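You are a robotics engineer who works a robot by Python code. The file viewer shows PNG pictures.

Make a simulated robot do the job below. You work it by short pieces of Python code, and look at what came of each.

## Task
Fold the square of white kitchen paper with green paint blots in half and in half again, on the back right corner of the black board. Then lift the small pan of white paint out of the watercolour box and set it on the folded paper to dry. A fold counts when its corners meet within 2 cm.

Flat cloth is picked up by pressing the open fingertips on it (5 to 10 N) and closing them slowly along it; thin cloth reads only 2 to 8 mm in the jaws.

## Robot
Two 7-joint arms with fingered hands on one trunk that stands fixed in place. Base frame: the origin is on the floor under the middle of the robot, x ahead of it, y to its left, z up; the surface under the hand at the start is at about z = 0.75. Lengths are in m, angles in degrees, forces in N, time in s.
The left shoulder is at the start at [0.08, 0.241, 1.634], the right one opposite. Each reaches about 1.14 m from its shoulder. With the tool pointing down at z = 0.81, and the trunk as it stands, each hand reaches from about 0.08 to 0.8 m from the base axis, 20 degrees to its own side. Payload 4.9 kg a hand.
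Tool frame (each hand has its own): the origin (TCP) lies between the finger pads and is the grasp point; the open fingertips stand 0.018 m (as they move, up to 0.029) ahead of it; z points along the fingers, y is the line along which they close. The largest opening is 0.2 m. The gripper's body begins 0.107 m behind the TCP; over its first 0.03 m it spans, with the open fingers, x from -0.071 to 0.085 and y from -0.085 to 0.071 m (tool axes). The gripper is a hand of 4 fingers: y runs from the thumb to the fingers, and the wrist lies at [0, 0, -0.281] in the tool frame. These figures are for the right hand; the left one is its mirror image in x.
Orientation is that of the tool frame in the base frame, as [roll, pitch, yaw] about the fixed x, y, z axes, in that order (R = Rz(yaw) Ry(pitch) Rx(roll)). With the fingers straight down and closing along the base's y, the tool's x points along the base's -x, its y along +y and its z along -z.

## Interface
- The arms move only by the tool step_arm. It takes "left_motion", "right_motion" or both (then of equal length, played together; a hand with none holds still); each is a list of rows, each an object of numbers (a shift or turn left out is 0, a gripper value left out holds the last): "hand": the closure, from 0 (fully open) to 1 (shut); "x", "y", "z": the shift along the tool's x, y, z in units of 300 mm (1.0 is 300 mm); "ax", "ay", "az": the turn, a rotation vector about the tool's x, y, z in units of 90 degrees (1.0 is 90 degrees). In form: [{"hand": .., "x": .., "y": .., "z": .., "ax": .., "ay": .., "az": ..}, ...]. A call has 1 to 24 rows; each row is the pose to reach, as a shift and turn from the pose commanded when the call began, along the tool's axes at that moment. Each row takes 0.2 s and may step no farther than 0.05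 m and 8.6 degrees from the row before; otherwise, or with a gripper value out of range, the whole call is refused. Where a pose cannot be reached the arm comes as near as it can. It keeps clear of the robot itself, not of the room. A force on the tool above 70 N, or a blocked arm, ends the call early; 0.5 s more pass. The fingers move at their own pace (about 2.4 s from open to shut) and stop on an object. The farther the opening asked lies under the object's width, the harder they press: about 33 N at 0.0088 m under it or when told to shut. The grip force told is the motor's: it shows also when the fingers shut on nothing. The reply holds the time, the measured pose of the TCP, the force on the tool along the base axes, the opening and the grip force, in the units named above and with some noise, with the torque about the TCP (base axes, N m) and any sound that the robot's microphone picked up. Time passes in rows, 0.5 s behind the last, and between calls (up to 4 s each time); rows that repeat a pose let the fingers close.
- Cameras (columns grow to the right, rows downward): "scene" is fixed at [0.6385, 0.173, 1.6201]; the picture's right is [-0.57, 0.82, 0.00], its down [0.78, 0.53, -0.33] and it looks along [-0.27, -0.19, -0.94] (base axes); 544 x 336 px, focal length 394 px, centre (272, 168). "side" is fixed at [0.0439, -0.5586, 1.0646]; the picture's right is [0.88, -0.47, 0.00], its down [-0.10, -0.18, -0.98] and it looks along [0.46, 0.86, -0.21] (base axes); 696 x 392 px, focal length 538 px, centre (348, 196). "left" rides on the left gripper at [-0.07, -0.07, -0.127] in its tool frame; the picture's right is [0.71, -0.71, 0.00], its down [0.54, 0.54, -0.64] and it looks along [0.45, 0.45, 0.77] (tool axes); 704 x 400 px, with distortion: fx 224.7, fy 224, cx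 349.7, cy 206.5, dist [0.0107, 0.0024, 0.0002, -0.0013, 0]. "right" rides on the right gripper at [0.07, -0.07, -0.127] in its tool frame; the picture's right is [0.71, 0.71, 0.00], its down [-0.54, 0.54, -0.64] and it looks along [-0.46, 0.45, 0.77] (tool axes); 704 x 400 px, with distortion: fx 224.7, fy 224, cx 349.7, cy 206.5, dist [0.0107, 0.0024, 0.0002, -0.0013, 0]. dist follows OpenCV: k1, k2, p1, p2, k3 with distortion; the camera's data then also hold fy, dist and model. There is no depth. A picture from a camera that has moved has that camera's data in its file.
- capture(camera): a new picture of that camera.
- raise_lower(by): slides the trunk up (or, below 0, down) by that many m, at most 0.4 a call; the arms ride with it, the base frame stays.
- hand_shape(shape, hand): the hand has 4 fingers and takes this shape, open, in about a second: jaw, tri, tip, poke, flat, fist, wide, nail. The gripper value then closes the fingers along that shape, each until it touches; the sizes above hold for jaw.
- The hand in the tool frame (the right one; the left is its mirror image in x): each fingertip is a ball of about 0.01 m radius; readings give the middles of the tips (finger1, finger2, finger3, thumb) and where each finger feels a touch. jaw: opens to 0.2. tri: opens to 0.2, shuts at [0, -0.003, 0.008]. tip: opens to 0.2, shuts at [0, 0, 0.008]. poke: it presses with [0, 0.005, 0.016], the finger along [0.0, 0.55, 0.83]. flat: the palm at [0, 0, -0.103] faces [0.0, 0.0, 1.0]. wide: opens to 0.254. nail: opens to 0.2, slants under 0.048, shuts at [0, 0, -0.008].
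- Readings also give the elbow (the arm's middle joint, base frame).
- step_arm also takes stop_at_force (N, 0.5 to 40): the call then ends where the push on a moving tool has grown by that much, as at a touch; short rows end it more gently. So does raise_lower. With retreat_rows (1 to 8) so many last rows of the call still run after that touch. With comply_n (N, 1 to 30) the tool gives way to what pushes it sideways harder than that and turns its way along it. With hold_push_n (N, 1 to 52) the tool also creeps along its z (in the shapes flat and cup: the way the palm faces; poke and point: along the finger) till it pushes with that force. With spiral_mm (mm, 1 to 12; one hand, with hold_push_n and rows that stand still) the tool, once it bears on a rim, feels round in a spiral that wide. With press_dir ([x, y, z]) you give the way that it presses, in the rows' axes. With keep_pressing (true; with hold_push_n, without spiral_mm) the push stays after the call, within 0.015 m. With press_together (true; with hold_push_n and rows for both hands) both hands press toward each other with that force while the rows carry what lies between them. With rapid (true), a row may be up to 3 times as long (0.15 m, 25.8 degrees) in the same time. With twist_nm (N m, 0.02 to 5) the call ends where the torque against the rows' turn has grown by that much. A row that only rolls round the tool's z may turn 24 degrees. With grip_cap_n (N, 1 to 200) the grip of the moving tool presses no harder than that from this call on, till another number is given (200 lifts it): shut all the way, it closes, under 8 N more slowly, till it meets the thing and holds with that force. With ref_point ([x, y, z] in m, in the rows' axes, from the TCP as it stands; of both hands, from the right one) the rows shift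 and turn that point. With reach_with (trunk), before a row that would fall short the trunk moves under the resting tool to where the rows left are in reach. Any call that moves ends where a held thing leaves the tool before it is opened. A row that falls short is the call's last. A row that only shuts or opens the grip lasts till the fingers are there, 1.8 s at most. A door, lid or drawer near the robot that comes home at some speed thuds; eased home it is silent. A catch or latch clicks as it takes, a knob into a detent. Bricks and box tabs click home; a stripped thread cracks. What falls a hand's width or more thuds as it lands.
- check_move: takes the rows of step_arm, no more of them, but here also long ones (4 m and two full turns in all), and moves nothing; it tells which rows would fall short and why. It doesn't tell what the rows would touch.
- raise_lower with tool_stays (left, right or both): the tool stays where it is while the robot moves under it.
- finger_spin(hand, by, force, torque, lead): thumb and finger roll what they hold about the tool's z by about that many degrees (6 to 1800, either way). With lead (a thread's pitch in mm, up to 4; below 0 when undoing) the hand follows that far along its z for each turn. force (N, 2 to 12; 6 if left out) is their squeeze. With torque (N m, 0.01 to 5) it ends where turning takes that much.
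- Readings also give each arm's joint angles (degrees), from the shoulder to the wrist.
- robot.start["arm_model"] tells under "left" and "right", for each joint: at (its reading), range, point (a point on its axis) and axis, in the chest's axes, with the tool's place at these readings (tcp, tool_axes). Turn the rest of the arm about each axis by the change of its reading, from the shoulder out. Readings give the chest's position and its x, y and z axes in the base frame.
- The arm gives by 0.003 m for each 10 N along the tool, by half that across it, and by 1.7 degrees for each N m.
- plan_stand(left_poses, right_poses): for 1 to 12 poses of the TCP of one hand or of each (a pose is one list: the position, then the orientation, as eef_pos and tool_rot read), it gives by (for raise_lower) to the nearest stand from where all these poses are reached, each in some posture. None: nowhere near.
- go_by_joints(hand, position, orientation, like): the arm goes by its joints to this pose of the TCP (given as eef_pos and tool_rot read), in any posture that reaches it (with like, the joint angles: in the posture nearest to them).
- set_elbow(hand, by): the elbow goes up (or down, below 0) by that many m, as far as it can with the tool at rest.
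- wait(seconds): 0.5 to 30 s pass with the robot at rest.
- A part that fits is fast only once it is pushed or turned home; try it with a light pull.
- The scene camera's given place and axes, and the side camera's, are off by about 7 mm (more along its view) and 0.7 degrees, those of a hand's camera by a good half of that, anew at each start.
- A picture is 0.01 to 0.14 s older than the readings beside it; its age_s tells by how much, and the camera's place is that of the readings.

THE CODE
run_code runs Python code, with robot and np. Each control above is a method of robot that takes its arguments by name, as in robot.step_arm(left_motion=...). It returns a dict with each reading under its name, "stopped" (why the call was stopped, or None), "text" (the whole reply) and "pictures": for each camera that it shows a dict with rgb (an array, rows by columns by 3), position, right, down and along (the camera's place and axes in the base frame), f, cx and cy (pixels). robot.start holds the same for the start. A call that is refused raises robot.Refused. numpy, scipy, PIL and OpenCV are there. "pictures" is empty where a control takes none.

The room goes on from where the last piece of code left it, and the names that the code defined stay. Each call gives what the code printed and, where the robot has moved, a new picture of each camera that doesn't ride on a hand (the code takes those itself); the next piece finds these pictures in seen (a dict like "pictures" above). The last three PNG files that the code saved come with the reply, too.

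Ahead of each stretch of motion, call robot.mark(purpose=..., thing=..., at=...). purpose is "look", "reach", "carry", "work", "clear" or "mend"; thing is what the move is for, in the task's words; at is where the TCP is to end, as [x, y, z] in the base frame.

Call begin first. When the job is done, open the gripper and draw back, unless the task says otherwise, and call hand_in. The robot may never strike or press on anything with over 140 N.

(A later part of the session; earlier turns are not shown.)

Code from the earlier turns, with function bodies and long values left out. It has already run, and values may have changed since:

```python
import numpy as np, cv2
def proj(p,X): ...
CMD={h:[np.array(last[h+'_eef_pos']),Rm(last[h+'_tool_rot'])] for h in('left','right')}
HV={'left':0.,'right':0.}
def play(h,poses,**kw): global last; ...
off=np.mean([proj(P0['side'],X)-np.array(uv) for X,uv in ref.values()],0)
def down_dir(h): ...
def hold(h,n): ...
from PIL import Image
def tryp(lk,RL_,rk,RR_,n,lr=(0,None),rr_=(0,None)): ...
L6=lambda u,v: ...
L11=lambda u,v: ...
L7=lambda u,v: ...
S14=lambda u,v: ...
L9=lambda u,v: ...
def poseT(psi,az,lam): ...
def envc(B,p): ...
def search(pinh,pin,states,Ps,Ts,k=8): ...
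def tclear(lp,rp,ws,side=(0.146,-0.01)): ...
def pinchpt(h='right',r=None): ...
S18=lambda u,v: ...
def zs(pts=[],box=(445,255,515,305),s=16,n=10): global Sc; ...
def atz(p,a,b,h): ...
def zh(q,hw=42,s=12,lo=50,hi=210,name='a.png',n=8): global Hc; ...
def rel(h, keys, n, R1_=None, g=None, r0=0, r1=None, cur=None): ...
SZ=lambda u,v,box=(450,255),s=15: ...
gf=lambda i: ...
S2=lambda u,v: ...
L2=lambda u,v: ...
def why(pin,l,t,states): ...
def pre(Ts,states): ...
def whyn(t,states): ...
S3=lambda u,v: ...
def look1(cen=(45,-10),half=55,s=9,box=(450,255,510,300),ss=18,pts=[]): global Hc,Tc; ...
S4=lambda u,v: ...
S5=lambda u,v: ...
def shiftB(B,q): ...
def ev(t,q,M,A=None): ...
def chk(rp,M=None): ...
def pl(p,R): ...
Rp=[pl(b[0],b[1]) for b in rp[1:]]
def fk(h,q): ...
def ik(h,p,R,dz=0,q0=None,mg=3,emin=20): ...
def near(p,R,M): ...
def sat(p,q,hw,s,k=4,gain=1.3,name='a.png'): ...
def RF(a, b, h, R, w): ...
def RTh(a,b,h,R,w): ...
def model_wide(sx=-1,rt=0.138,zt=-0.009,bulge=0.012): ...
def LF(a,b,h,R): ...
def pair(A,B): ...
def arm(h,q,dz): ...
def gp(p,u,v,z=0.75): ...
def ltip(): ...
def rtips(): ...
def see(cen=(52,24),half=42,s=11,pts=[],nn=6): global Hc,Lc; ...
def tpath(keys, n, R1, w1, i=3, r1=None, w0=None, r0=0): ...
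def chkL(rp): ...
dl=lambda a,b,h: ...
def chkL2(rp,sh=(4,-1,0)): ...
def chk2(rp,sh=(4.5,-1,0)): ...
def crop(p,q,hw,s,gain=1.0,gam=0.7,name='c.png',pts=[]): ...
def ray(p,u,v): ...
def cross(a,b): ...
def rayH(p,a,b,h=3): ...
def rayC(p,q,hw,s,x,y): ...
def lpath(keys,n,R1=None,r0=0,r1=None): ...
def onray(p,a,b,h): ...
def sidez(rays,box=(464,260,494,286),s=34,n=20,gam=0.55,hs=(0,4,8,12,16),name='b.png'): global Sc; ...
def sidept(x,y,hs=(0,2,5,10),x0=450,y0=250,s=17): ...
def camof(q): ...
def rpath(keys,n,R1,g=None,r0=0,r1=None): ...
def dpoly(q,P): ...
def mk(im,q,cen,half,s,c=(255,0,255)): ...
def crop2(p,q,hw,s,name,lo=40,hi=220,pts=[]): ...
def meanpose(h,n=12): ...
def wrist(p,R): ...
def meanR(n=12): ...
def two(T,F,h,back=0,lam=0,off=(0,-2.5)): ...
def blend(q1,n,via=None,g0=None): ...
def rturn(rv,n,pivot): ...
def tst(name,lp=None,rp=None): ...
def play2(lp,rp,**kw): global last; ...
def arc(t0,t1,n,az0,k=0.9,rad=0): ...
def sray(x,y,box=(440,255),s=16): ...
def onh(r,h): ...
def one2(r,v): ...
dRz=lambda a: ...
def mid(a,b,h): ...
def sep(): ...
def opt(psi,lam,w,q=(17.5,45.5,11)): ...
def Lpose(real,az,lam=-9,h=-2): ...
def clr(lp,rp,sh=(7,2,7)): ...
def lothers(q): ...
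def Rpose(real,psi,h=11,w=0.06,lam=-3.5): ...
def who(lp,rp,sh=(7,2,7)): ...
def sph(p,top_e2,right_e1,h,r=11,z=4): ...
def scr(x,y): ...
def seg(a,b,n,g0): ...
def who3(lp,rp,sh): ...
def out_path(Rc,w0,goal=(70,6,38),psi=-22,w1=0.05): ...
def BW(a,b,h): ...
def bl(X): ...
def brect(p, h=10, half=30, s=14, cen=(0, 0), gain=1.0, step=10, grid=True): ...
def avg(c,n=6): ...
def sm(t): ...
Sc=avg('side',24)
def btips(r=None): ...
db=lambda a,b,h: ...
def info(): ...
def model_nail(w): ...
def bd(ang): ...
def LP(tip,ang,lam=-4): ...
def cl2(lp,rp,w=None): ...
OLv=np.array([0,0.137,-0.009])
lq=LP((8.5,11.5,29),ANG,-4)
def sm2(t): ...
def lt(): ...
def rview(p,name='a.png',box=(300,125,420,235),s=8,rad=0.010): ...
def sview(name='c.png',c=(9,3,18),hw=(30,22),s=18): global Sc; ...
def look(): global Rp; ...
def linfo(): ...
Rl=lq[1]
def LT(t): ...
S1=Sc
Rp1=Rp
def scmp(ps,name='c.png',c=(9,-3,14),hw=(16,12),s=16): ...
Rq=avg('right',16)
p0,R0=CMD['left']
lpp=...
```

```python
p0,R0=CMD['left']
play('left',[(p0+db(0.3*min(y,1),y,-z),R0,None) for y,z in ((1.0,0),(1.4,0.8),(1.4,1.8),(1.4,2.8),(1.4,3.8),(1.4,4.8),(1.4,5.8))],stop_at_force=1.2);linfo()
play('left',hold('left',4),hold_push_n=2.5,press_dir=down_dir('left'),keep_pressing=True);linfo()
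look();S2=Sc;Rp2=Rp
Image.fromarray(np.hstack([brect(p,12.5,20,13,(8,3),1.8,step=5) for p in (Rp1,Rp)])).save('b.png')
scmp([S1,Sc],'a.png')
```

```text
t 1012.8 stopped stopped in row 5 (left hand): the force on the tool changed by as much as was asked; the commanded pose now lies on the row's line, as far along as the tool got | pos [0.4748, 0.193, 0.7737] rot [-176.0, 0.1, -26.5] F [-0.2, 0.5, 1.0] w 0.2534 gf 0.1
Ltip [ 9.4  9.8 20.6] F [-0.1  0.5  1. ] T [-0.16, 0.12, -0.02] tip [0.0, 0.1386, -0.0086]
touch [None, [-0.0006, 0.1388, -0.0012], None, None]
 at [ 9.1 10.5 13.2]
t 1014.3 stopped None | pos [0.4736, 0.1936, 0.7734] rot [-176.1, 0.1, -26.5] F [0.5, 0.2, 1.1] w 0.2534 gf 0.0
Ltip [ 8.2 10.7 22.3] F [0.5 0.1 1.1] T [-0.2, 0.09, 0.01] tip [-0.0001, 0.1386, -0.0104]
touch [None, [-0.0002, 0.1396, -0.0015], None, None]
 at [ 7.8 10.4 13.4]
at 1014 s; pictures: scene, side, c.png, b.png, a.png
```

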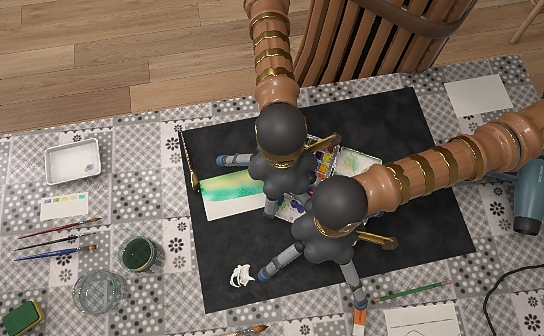

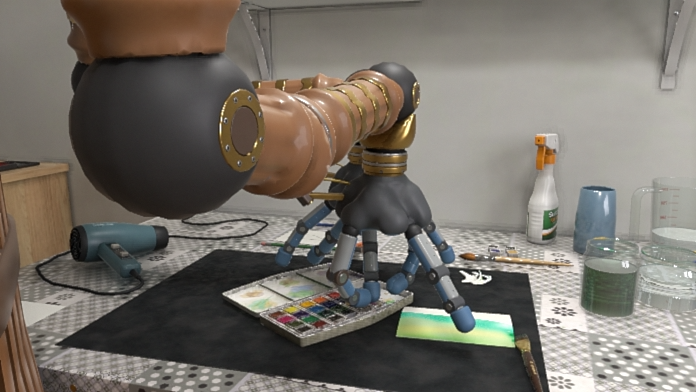

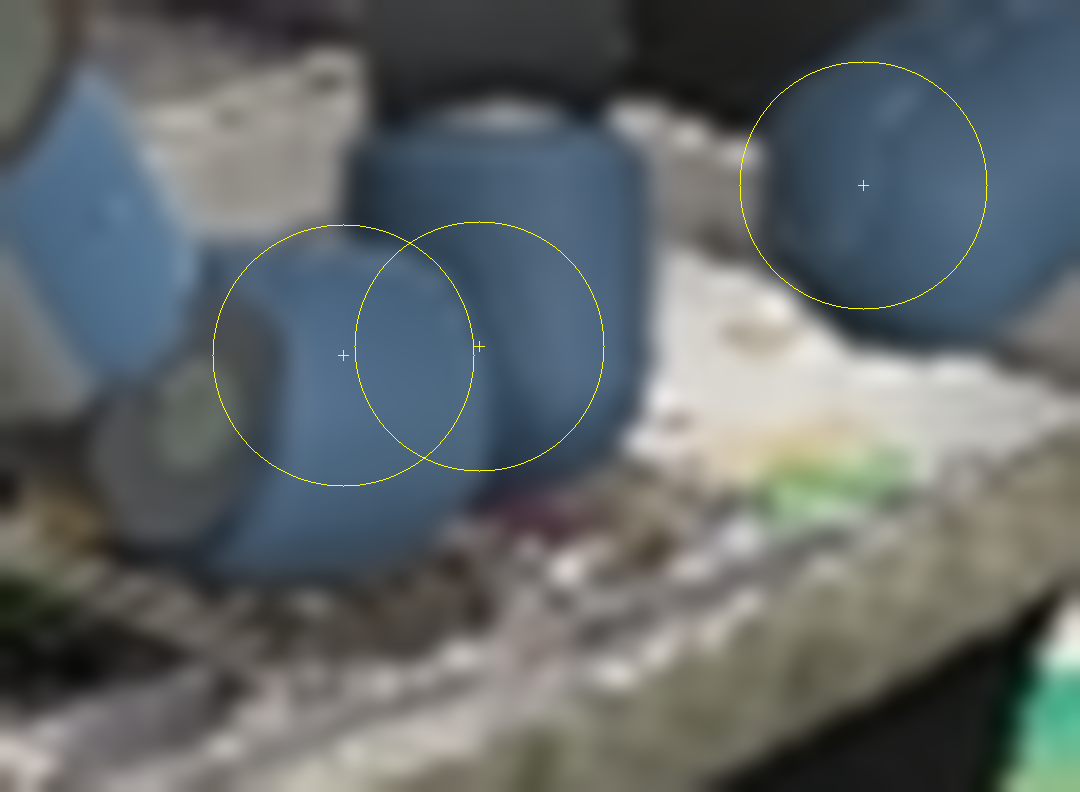

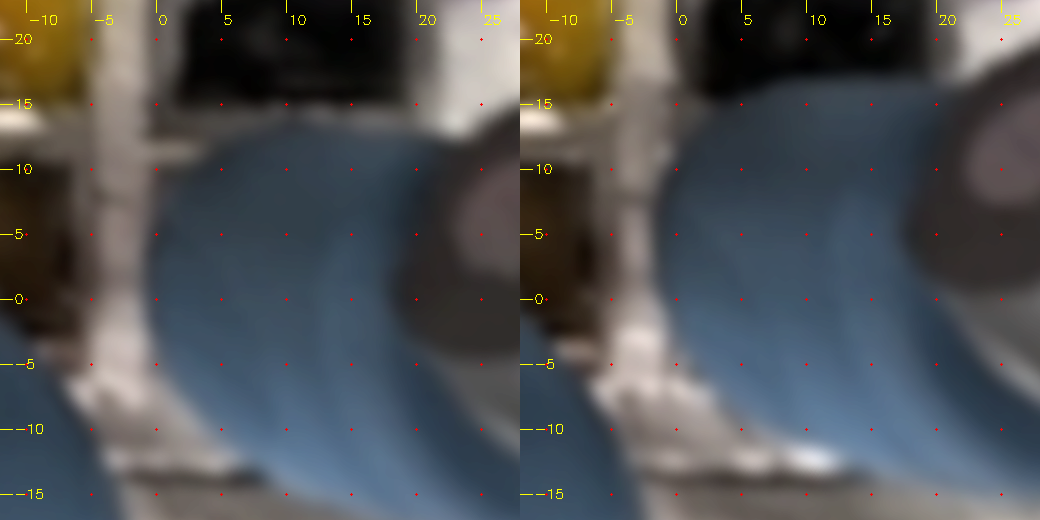

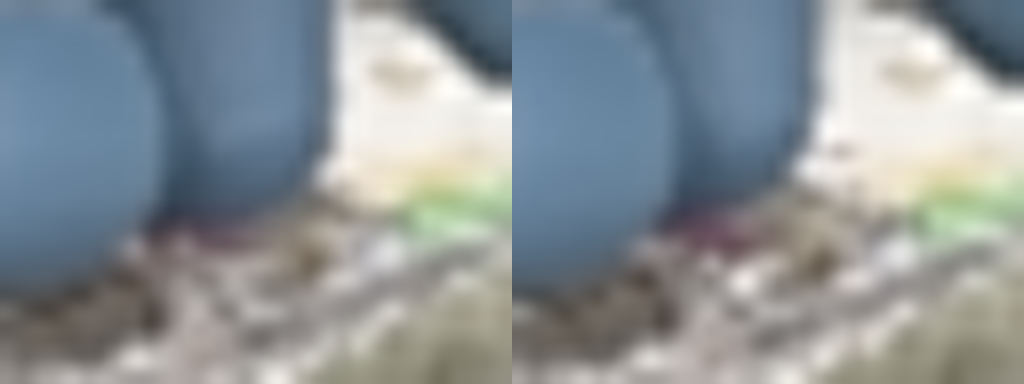

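```python
p0,R0=CMD['left']
play('left',[(p0+db(0,y,0),R0,None) for y in (0.4,1.0,1.7,2.3,2.3)],hold_push_n=2.5,press_dir=down_dir('left'),keep_pressing=True);linfo()
look()
Image.fromarray(np.hstack([brect(p,12.5,20,13,(8,3),1.8,step=5) for p in (Rp2,Rp)])).save('b.png')
scmp([S2,Sc],'a.png')
```

```text
t 1015.5 stopped None | pos [0.4725, 0.1964, 0.7727] rot [-176.3, 0.1, -26.5] F [-0.3, -0.3, 2.4] w 0.2533 gf 0.1
Ltip [ 7.8 14.8 20.8] F [-0.4 -0.2  2.4] T [-0.26, 0.13, 0.0] tip [-0.0008, 0.1378, -0.009]
touch [None, [0.0035, 0.1416, -0.0018], None, None]
 at [ 9.   9.5 13.4]
at 1016 s; pictures: scene, side, c.png, b.png, a.png
```

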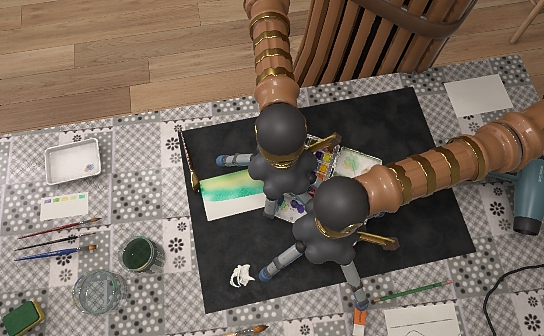

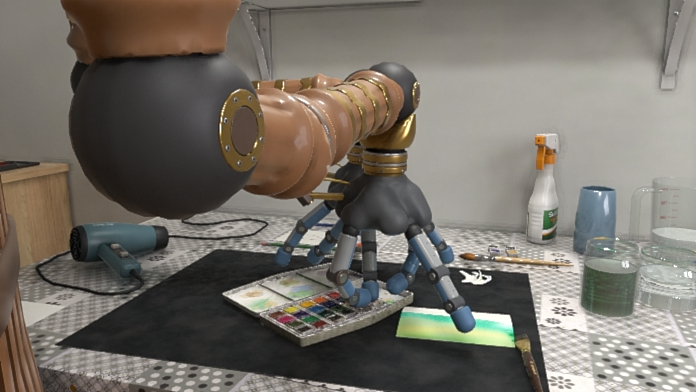

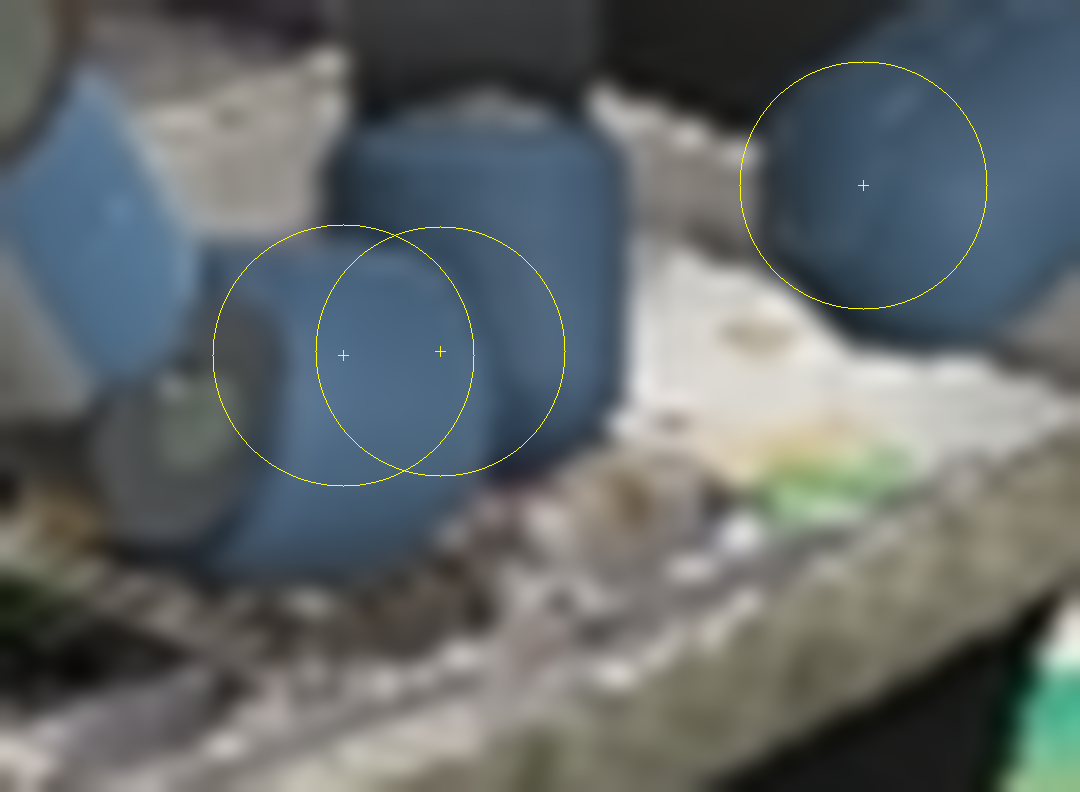

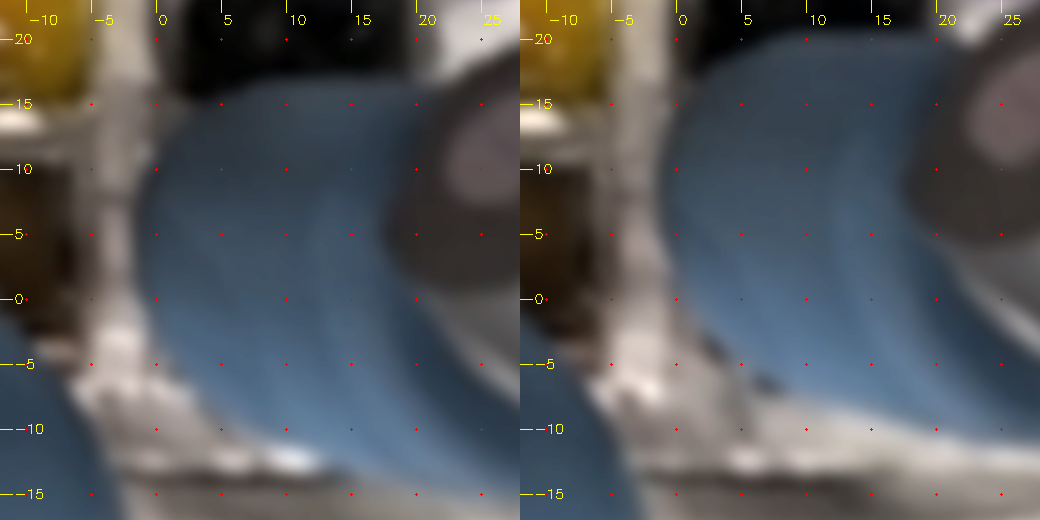

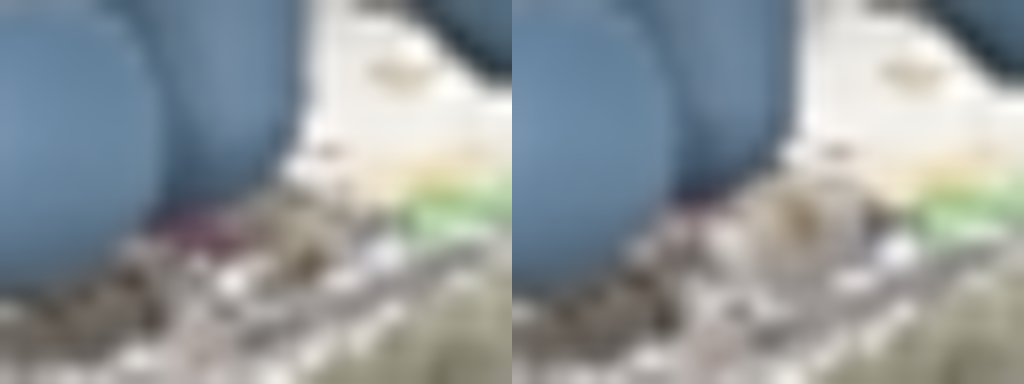

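```python
S3=Sc
p0,R0=CMD['left']
play('left',[(p0+db(0,y,0),R0,None) for y in (0.4,0.9,0.9)],hold_push_n=2.5,press_dir=down_dir('left'),keep_pressing=True);linfo()
S4=avg('side',20)
scmp([S2,S3,S4],'a.png',s=13)
look()
scmp([S2,S3,S4],'a.png',s=13)
```

```text
t 1016.5 stopped None | pos [0.473, 0.1962, 0.7725] rot [-176.3, 0.1, -26.5] F [-0.2, 0.1, 1.9] w 0.2534 gf 0.0
Ltip [ 8.2 14.5 20.6] F [-0.2  0.1  1.9] T [-0.23, 0.14, 0.06] tip [-0.0008, 0.1378, -0.009]
touch [None, [0.0017, 0.1418, -0.0021], None, None]
 at [ 7.9 10.1 13.4]
at 1016 s; pictures: scene, side, c.png, b.png, a.png
```

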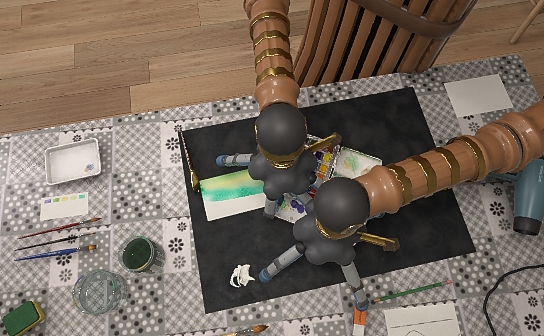

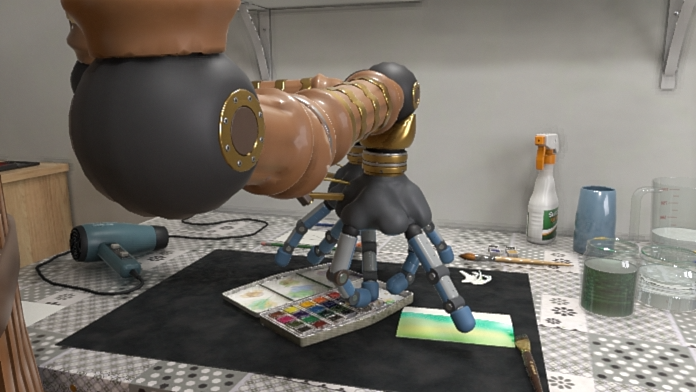

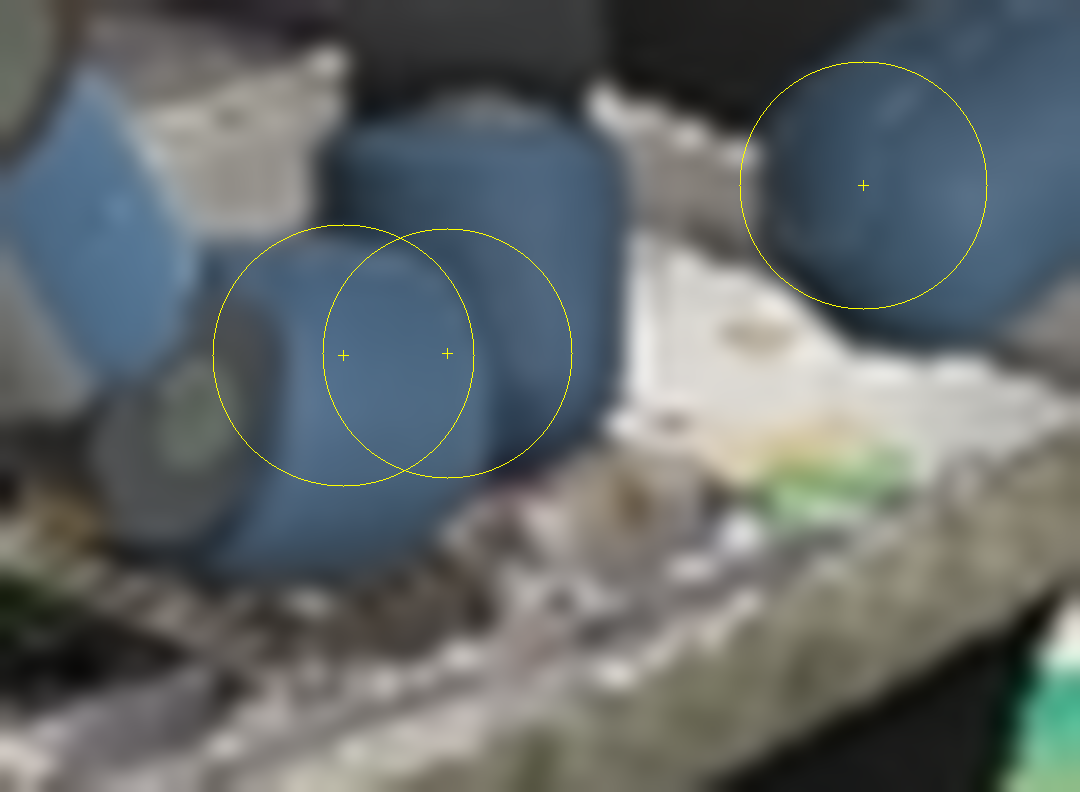

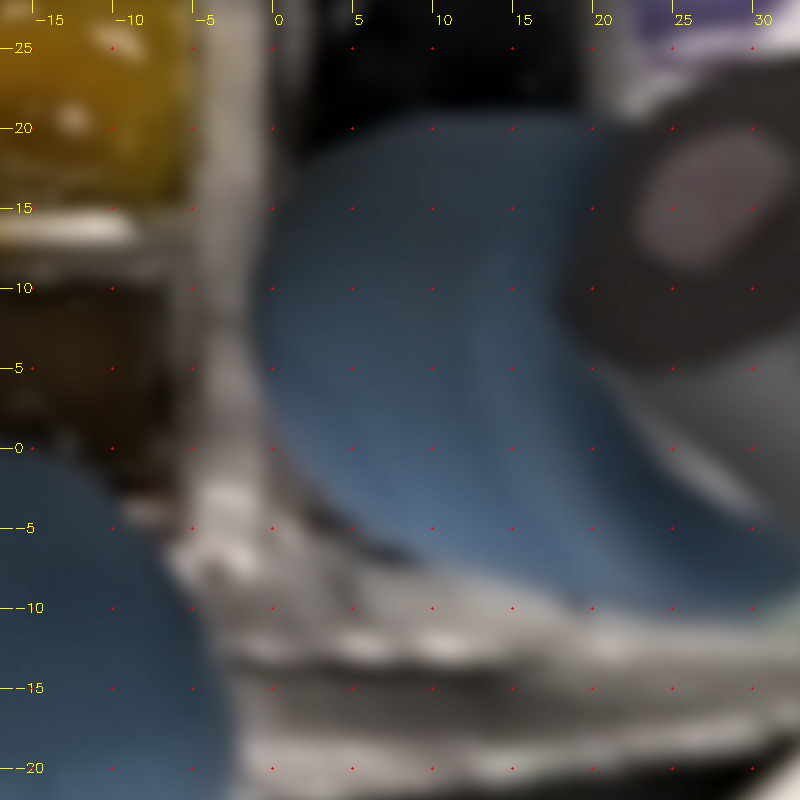

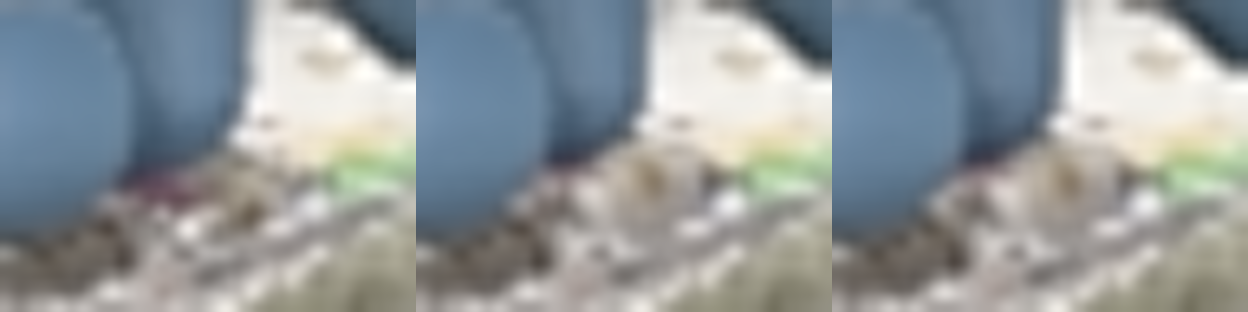

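```python
p0,R0=CMD['right'];print(bl(p0),HV['right'])
g=1-0.030/0.2
rp=[(p0+db(a,b,-z),R0,g) for a,b,z in ((0.4,0.4,2.5),(0.8,0.7,5),(0.8,0.7,7.5),(0.8,0.7,9.5),(0.8,0.7,10.5),(0.8,0.7,11.5),(0.8,0.7,12.3),(0.8,0.7,13.1),(0.8,0.7,13.9),(0.8,0.7,14.7))]
robot.mark(purpose='reach',thing='small pan of white paint',at=[float(x) for x in rp[6][0]])
play('right',rp,stop_at_force=1.3);info();linfo()
look()
```

```text
[ 8.5 -4.  27. ] 0.8
t 1018.5 stopped stopped in row 8 (right hand): the force on the tool changed by as much as was asked; the commanded pose now lies on the row's line, as far along as the tool got | pos [0.4161, 0.0552, 0.7663] rot [-179.9, -2.9, 103.4] F [0.1, 0.6, 0.7] w 0.0296 gf 0.0
TCP [ 9.4 -4.1 14.3] tips (array([-15.1,  -4.4,  22.8]), array([34.4, -4.3, 22.1])) T [0.03, 0.04, 0.02]
['right_fingertips: [[0.1465, -0.0001, -0.0142], [0.0002, 0.025, -0.0078], [-0.1438, -0.0005, -0.0106], [0.0001, -0.0245, -0.0085]]']
Ltip [ 9.  14.6 21.8] F [ 1.3 -0.1  1.4] T [-0.21, 0.1, 0.02] tip [-0.0003, 0.1388, -0.01]
touch [None, [0.0002, 0.1414, -0.0012], None, None]
 at [ 8.1 12.7 12.8]
at 1019 s; pictures: scene, side, a.png, c.png, b.png
```

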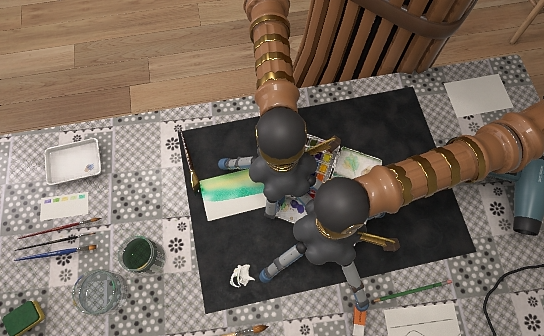

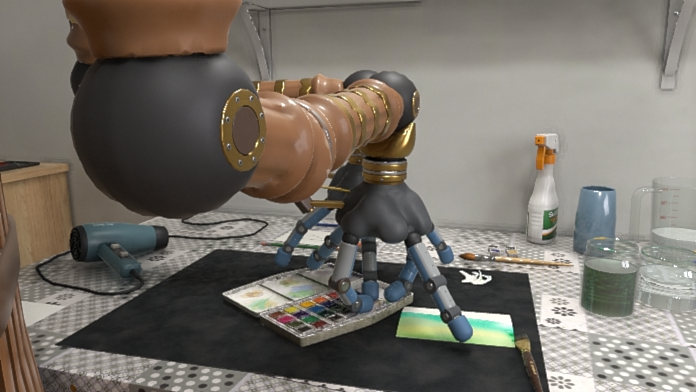

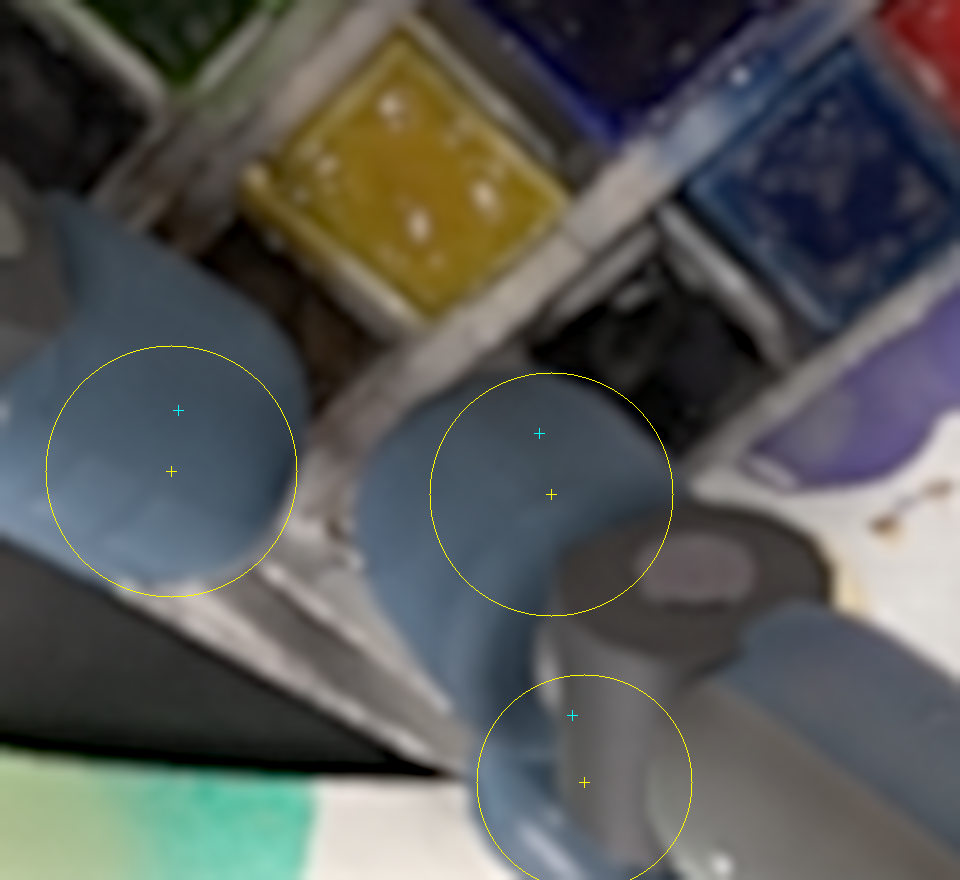

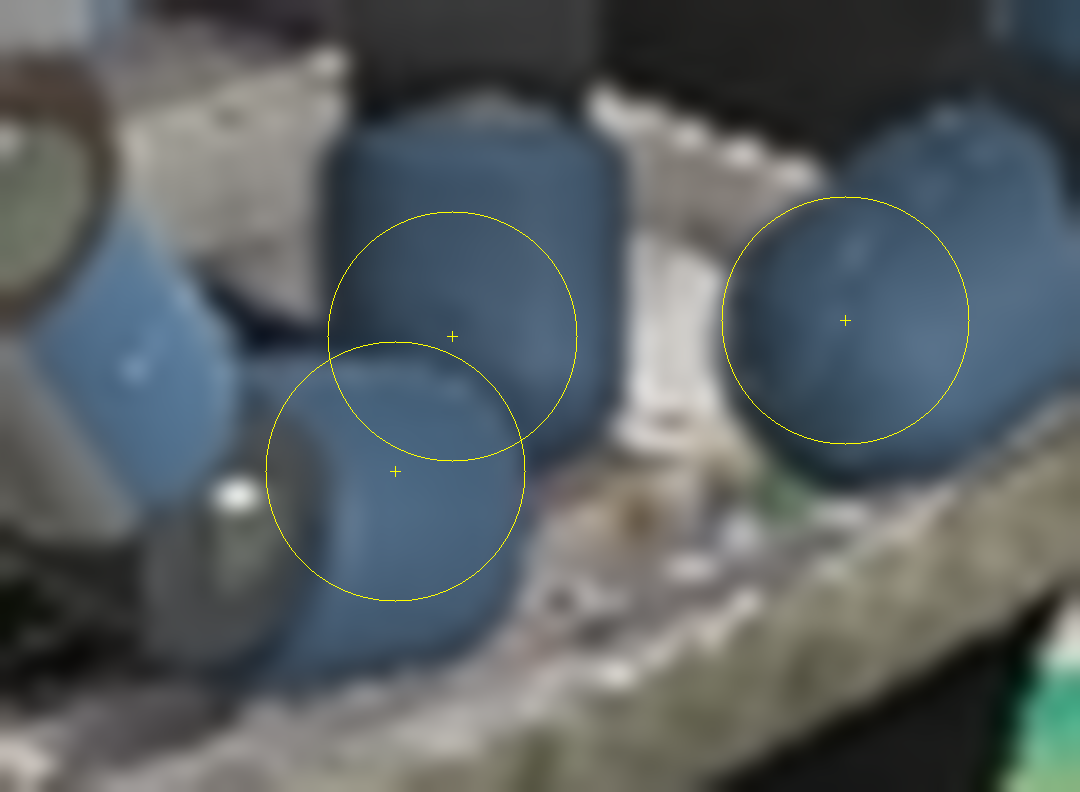

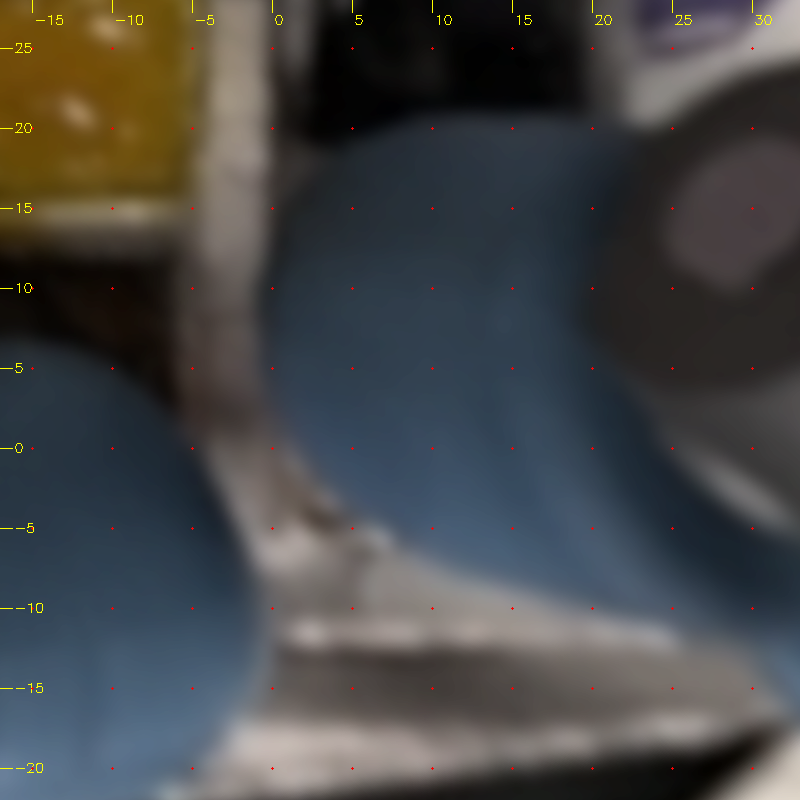

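```python
S5=Sc;S6=avg('side',20)
scmp([S2,S4,S5,S6],'a.png',hw=(12,10),s=14,c=(14,-5,14))
```

```text
at 1019 s; pictures: a.png
```

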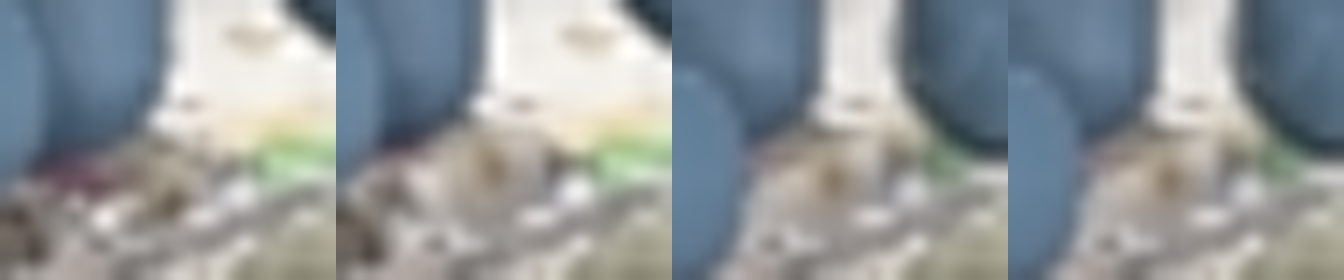

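```python
p0,R0=CMD['left'];q0,Q0=CMD['right']
lpp=[(p0+db(0,y,z),R0,None) for y,z in ((-0.5,1.5),(-1,4),(-2.5,5.5),(-4.2,5.5),(-4.8,4.8),(-4.8,4.3))]
g=1-0.022/0.2
rpp=[(q0+db(0,0,z),Q0,gg) for z,gg in ((0.3,HV['right']),(0.5,HV['right']),(0.5,g),(0.5,g),(0.5,g),(0.5,g))]
robot.mark(purpose='mend',thing='small pan of white paint',at=[float(x) for x in lpp[-1][0]])
play2(lpp,rpp);info();linfo()
look();scmp([S2,S6,Sc],'c.png',hw=(12,10),s=14,c=(14,-5,14))
```

```text
t 1020.3 stopped None | pos [0.4745, 0.1919, 0.7767] rot [-175.8, 0.1, -26.4] F [-0.8, -0.3, -0.4] w 0.2534 gf 0.0
t 1020.3 stopped None | pos [0.4161, 0.0551, 0.7664] rot [-179.9, -2.9, 103.4] F [-0.5, 0.1, 0.9] w 0.022 gf 0.1
TCP [ 9.4 -4.2 14.4] tips (array([-11.6,  -4.2,  22.2]), array([30.6, -4.7, 21.9])) T [0.01, -0.01, -0.06]
['right_fingertips: [[0.142, -0.0001, -0.0088], [-0.0001, 0.0212, -0.0076], [-0.1448, -0.0002, -0.0129], [0.0004, -0.021, -0.0078]]', 'right_touch: [-, -, -, [0.0013, -0.0213, 0.0018]]']
Ltip [ 8.9  9.3 23.1] F [-0.8 -0.1 -0.4] T [0.0, 0.0, 0.02] tip [-0.0005, 0.1382, -0.0085]
touch None
at 1020 s; pictures: scene, side, a.png, b.png, c.png
```

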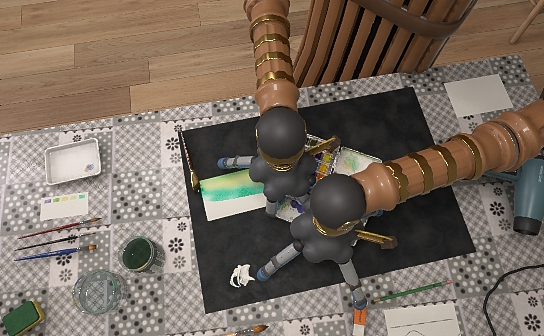

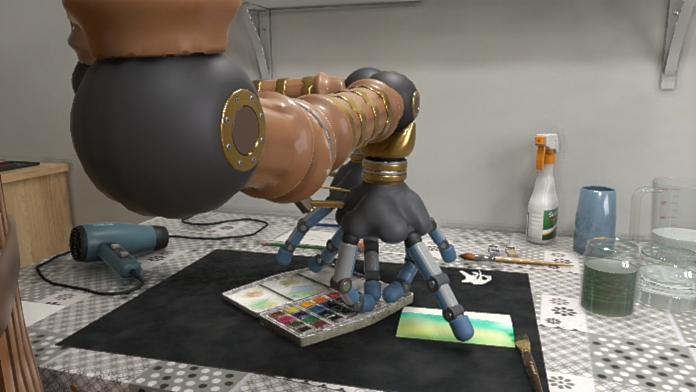

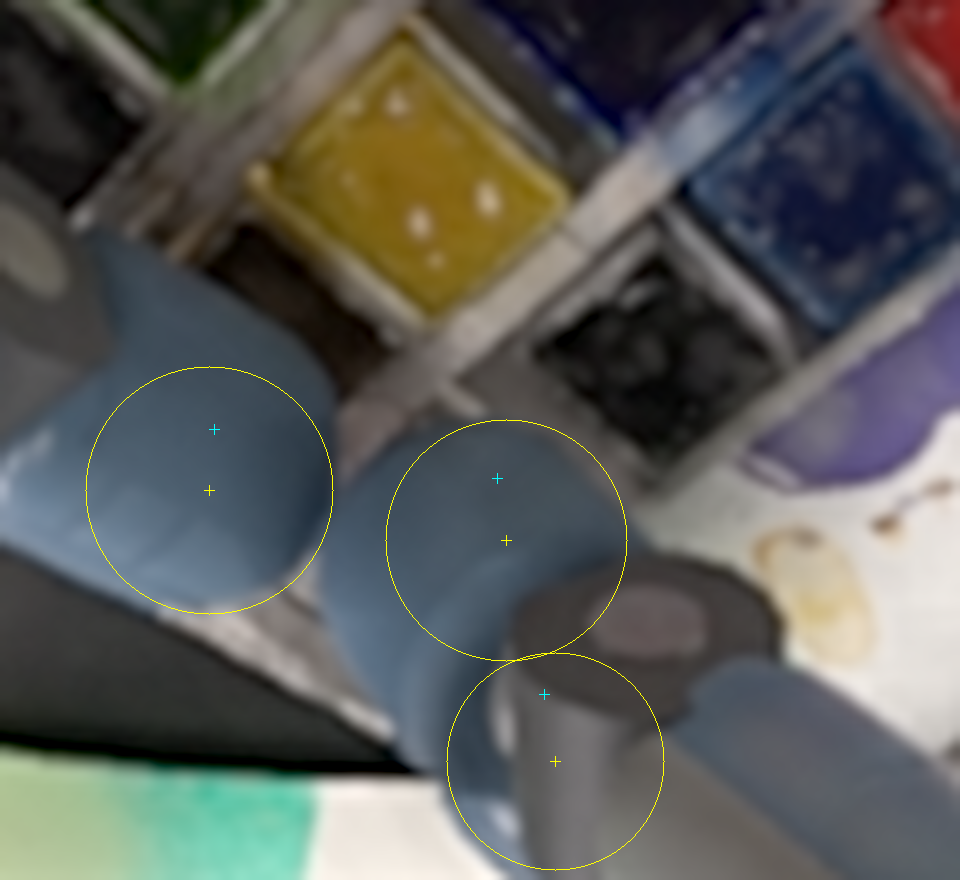

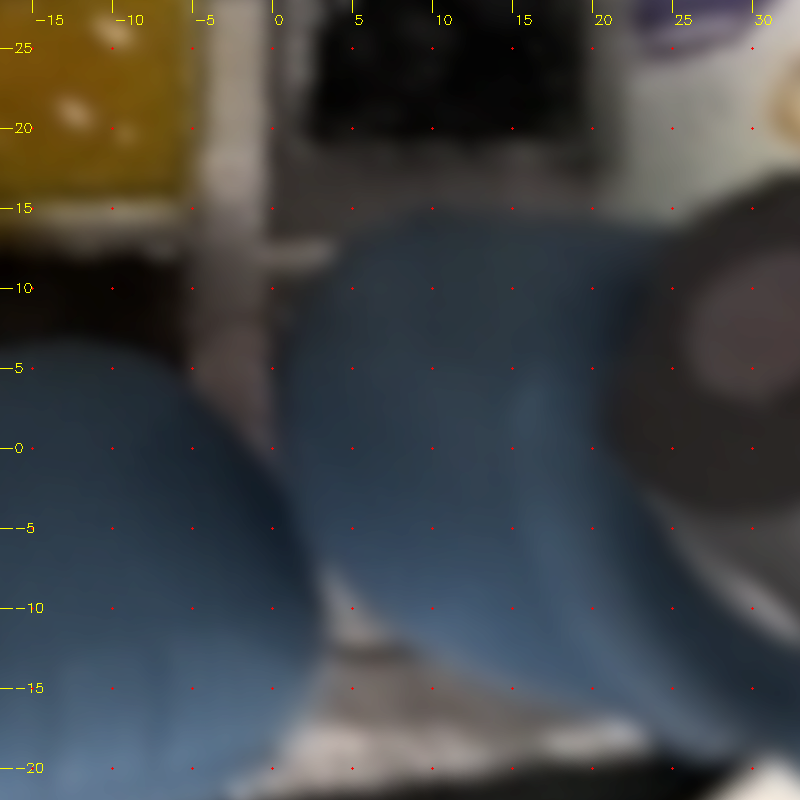

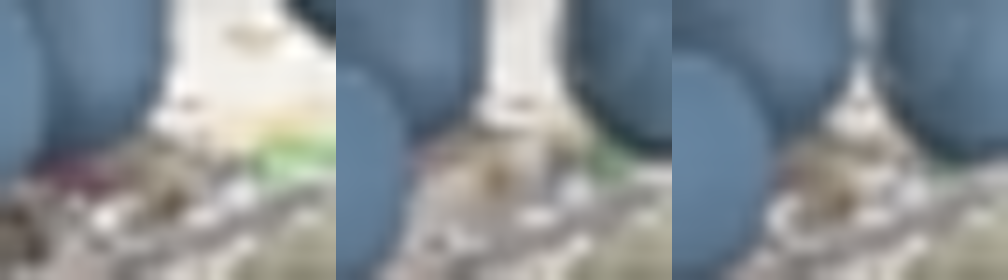

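```python
p0,R0=CMD['left']
robot.mark(purpose='work',thing='small pan of white paint',at=[float(x) for x in p0+db(0,6,-4)])
play('left',[(p0+db(0,y,-z),R0,None) for y,z in ((1.2,0),(1.7,0.8),(1.7,1.8),(1.7,2.8),(1.7,3.8),(1.7,4.8),(1.7,5.8))],stop_at_force=1.2);linfo()
S7=avg('side',20);Rp7=avg('right',12)
Image.fromarray(brect(Rp7,12.5,25,16,(8,3),1.5,step=5)).save('b.png')
scmp([S2,S7],'c.png',hw=(12,10),s=14,c=(14,-5,14))
```

```text
t 1021.8 stopped stopped in row 5 (left hand): the force on the tool changed by as much as was asked; the commanded pose now lies on the row's line, as far along as the tool got | pos [0.4747, 0.1931, 0.7755] rot [-176.0, 0.2, -26.5] F [-0.3, 0.1, 1.0] w 0.2532 gf 0.1
Ltip [10.6 11.6 22.5] F [-0.3  0.2  1. ] T [-0.13, 0.04, 0.01] tip [-0.0001, 0.1365, -0.0085]
touch [None, [0.0004, 0.138, -0.0005], None, None]
 at [10.3 10.6 14.4]
at 1022 s; pictures: scene, side, b.png, c.png
```

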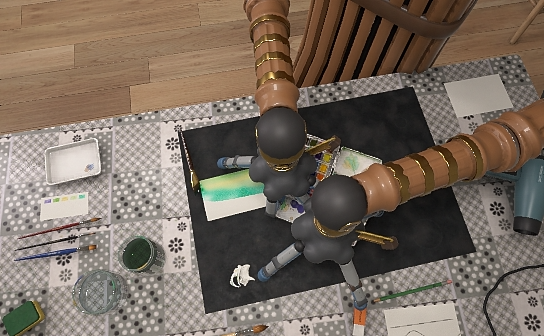

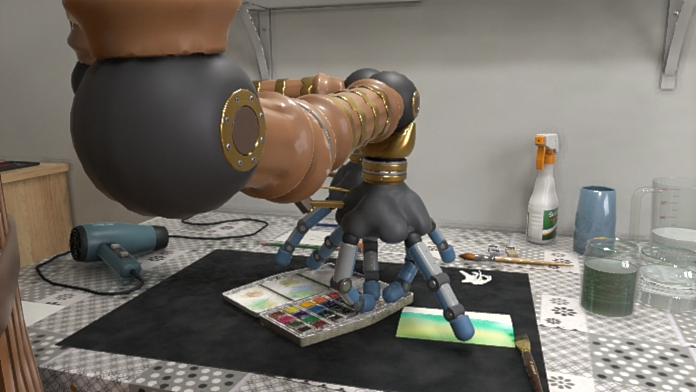

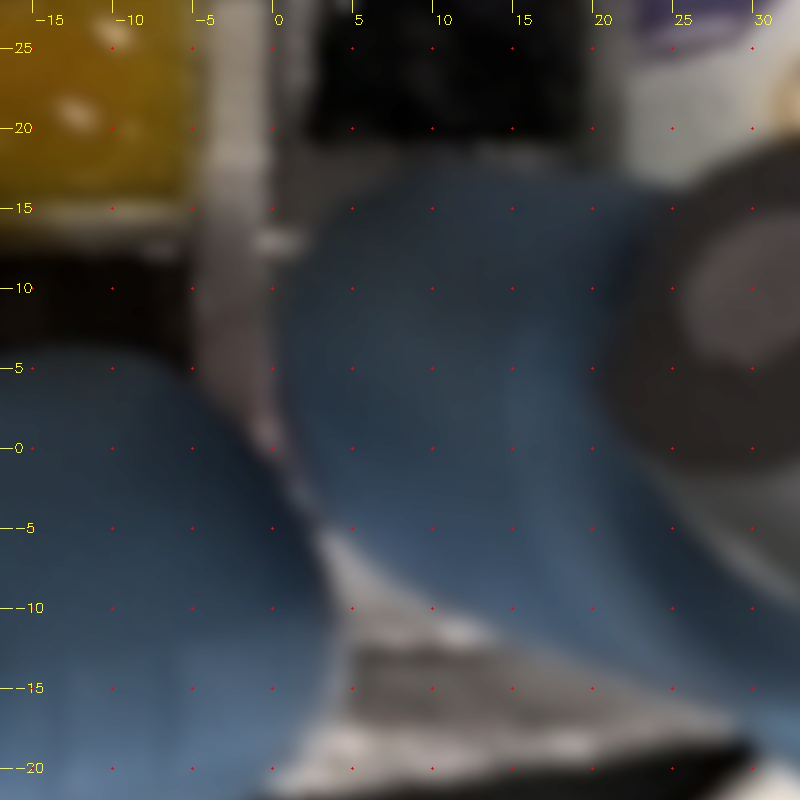

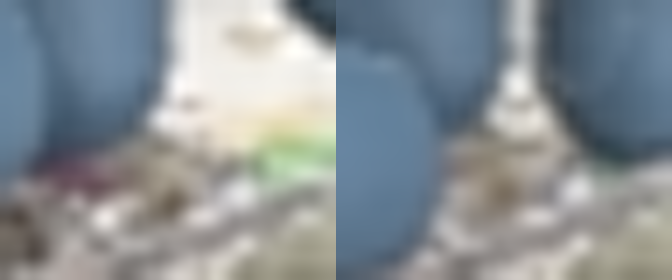

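```python
p0,R0=CMD['left']
play('left',[(p0+db(0,y,-0.5),R0,None) for y in (0.6,1.6,2.8,3.8)],hold_push_n=2.5,press_dir=down_dir('left'),keep_pressing=True);linfo();info()
S8=avg('side',20);Rp8=avg('right',12)
Image.fromarray(brect(Rp8,12.5,25,16,(8,3),1.5,step=5)).save('b.png')
scmp([S2,S4,S7,S8],'c.png',hw=(12,10),s=14,c=(14,-5,14))
```

```text
t 1022.9 stopped None | pos [0.4729, 0.1966, 0.7747] rot [-176.0, 0.1, -26.2] F [0.1, -0.1, 1.0] w 0.2536 gf 0.2
Ltip [ 8.6 12.8 22.9] F [ 0.1 -0.1  1. ] T [-0.12, 0.07, 0.07] tip [0.0001, 0.1391, -0.0099]
touch [None, [0.0009, 0.1409, -0.0023], None, None]
 at [ 8.4 11.3 15.2]
TCP [ 9.4 -4.1 14.2] tips (array([-10.3,  -4.6,  23.2]), array([30.6, -4.6, 21.7])) T [0.0, -0.02, 0.0]
['right_fingertips: [[0.1468, 0.0002, -0.0137], [-0.0001, 0.0212, -0.0076], [-0.1461, 0.0002, -0.0124], [-0.0001, -0.0197, -0.009]]']
at 1023 s; pictures: scene, side, b.png, c.png
```

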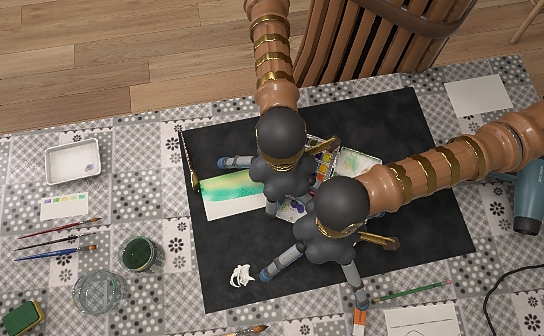

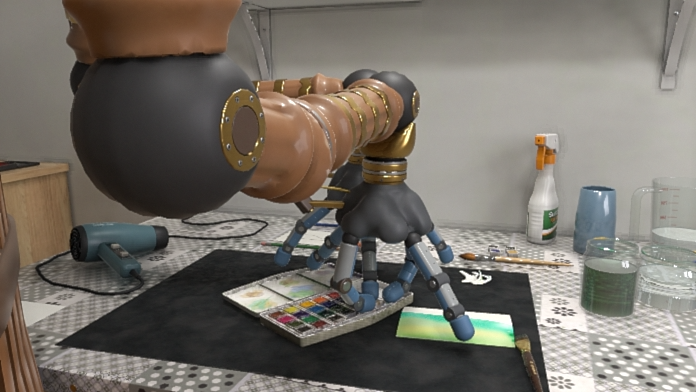

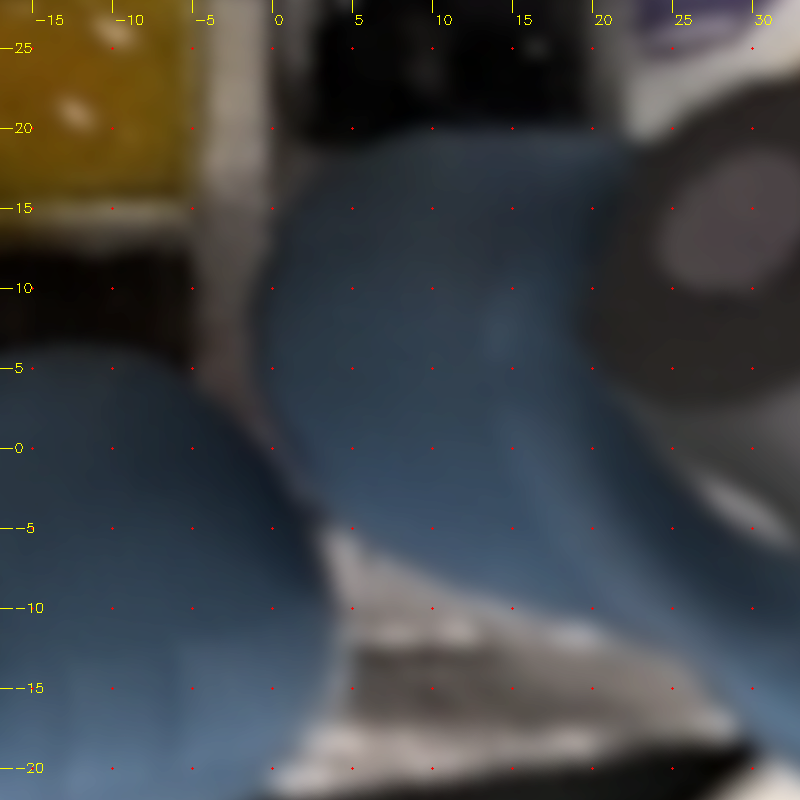

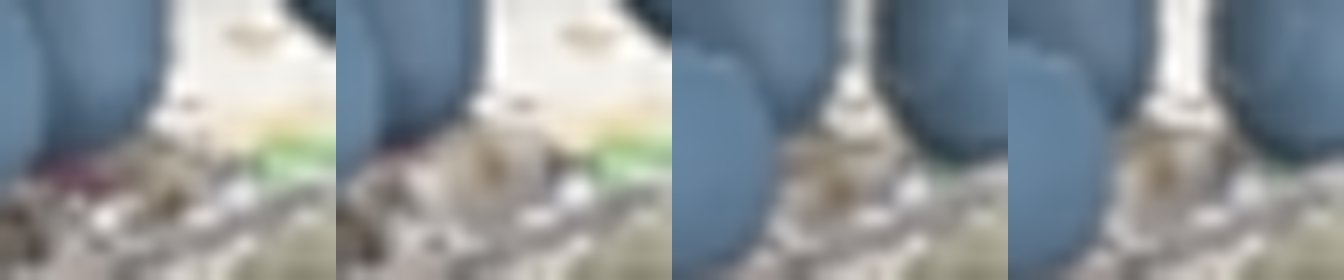

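```python
p0,R0=CMD['left']
play('left',[(p0+db(0.3,y,z),R0,None) for y,z in ((1.0,-0.8),(2.2,-1.2),(3.0,-1.2))],hold_push_n=3,press_dir=down_dir('left'),keep_pressing=True);linfo();info()
S9=avg('side',20);Rp9=avg('right',12)
Image.fromarray(brect(Rp9,12.5,25,16,(8,3),1.5,step=5)).save('b.png')
scmp([S2,S4,S8,S9],'c.png',hw=(12,10),s=14,c=(14,-5,14))
```

```text
t 1023.7 stopped None | pos [0.4717, 0.1994, 0.7721] rot [-176.3, 0.2, -26.5] F [0.4, -1.3, 2.3] w 0.2532 gf 0.0
Ltip [ 7.8 18.7 20.3] F [ 0.1 -1.4  2.3] T [-0.25, 0.16, 0.03] tip [-0.0013, 0.1371, -0.0091]
touch [None, [0.0024, 0.1417, -0.0018], None, None]
 at [ 8.  13.2 12.7]
TCP [ 9.3 -4.2 14.2] tips (array([-10.4,  -4.7,  23.2]), array([30.5, -4.6, 21.7])) T [0.0, 0.03, -0.01]
['right_fingertips: [[0.1468, 0.0002, -0.0137], [-0.0001, 0.0212, -0.0076], [-0.1461, 0.0002, -0.0124], [-0.0001, -0.0197, -0.009]]']
at 1024 s; pictures: scene, side, b.png, c.png
```

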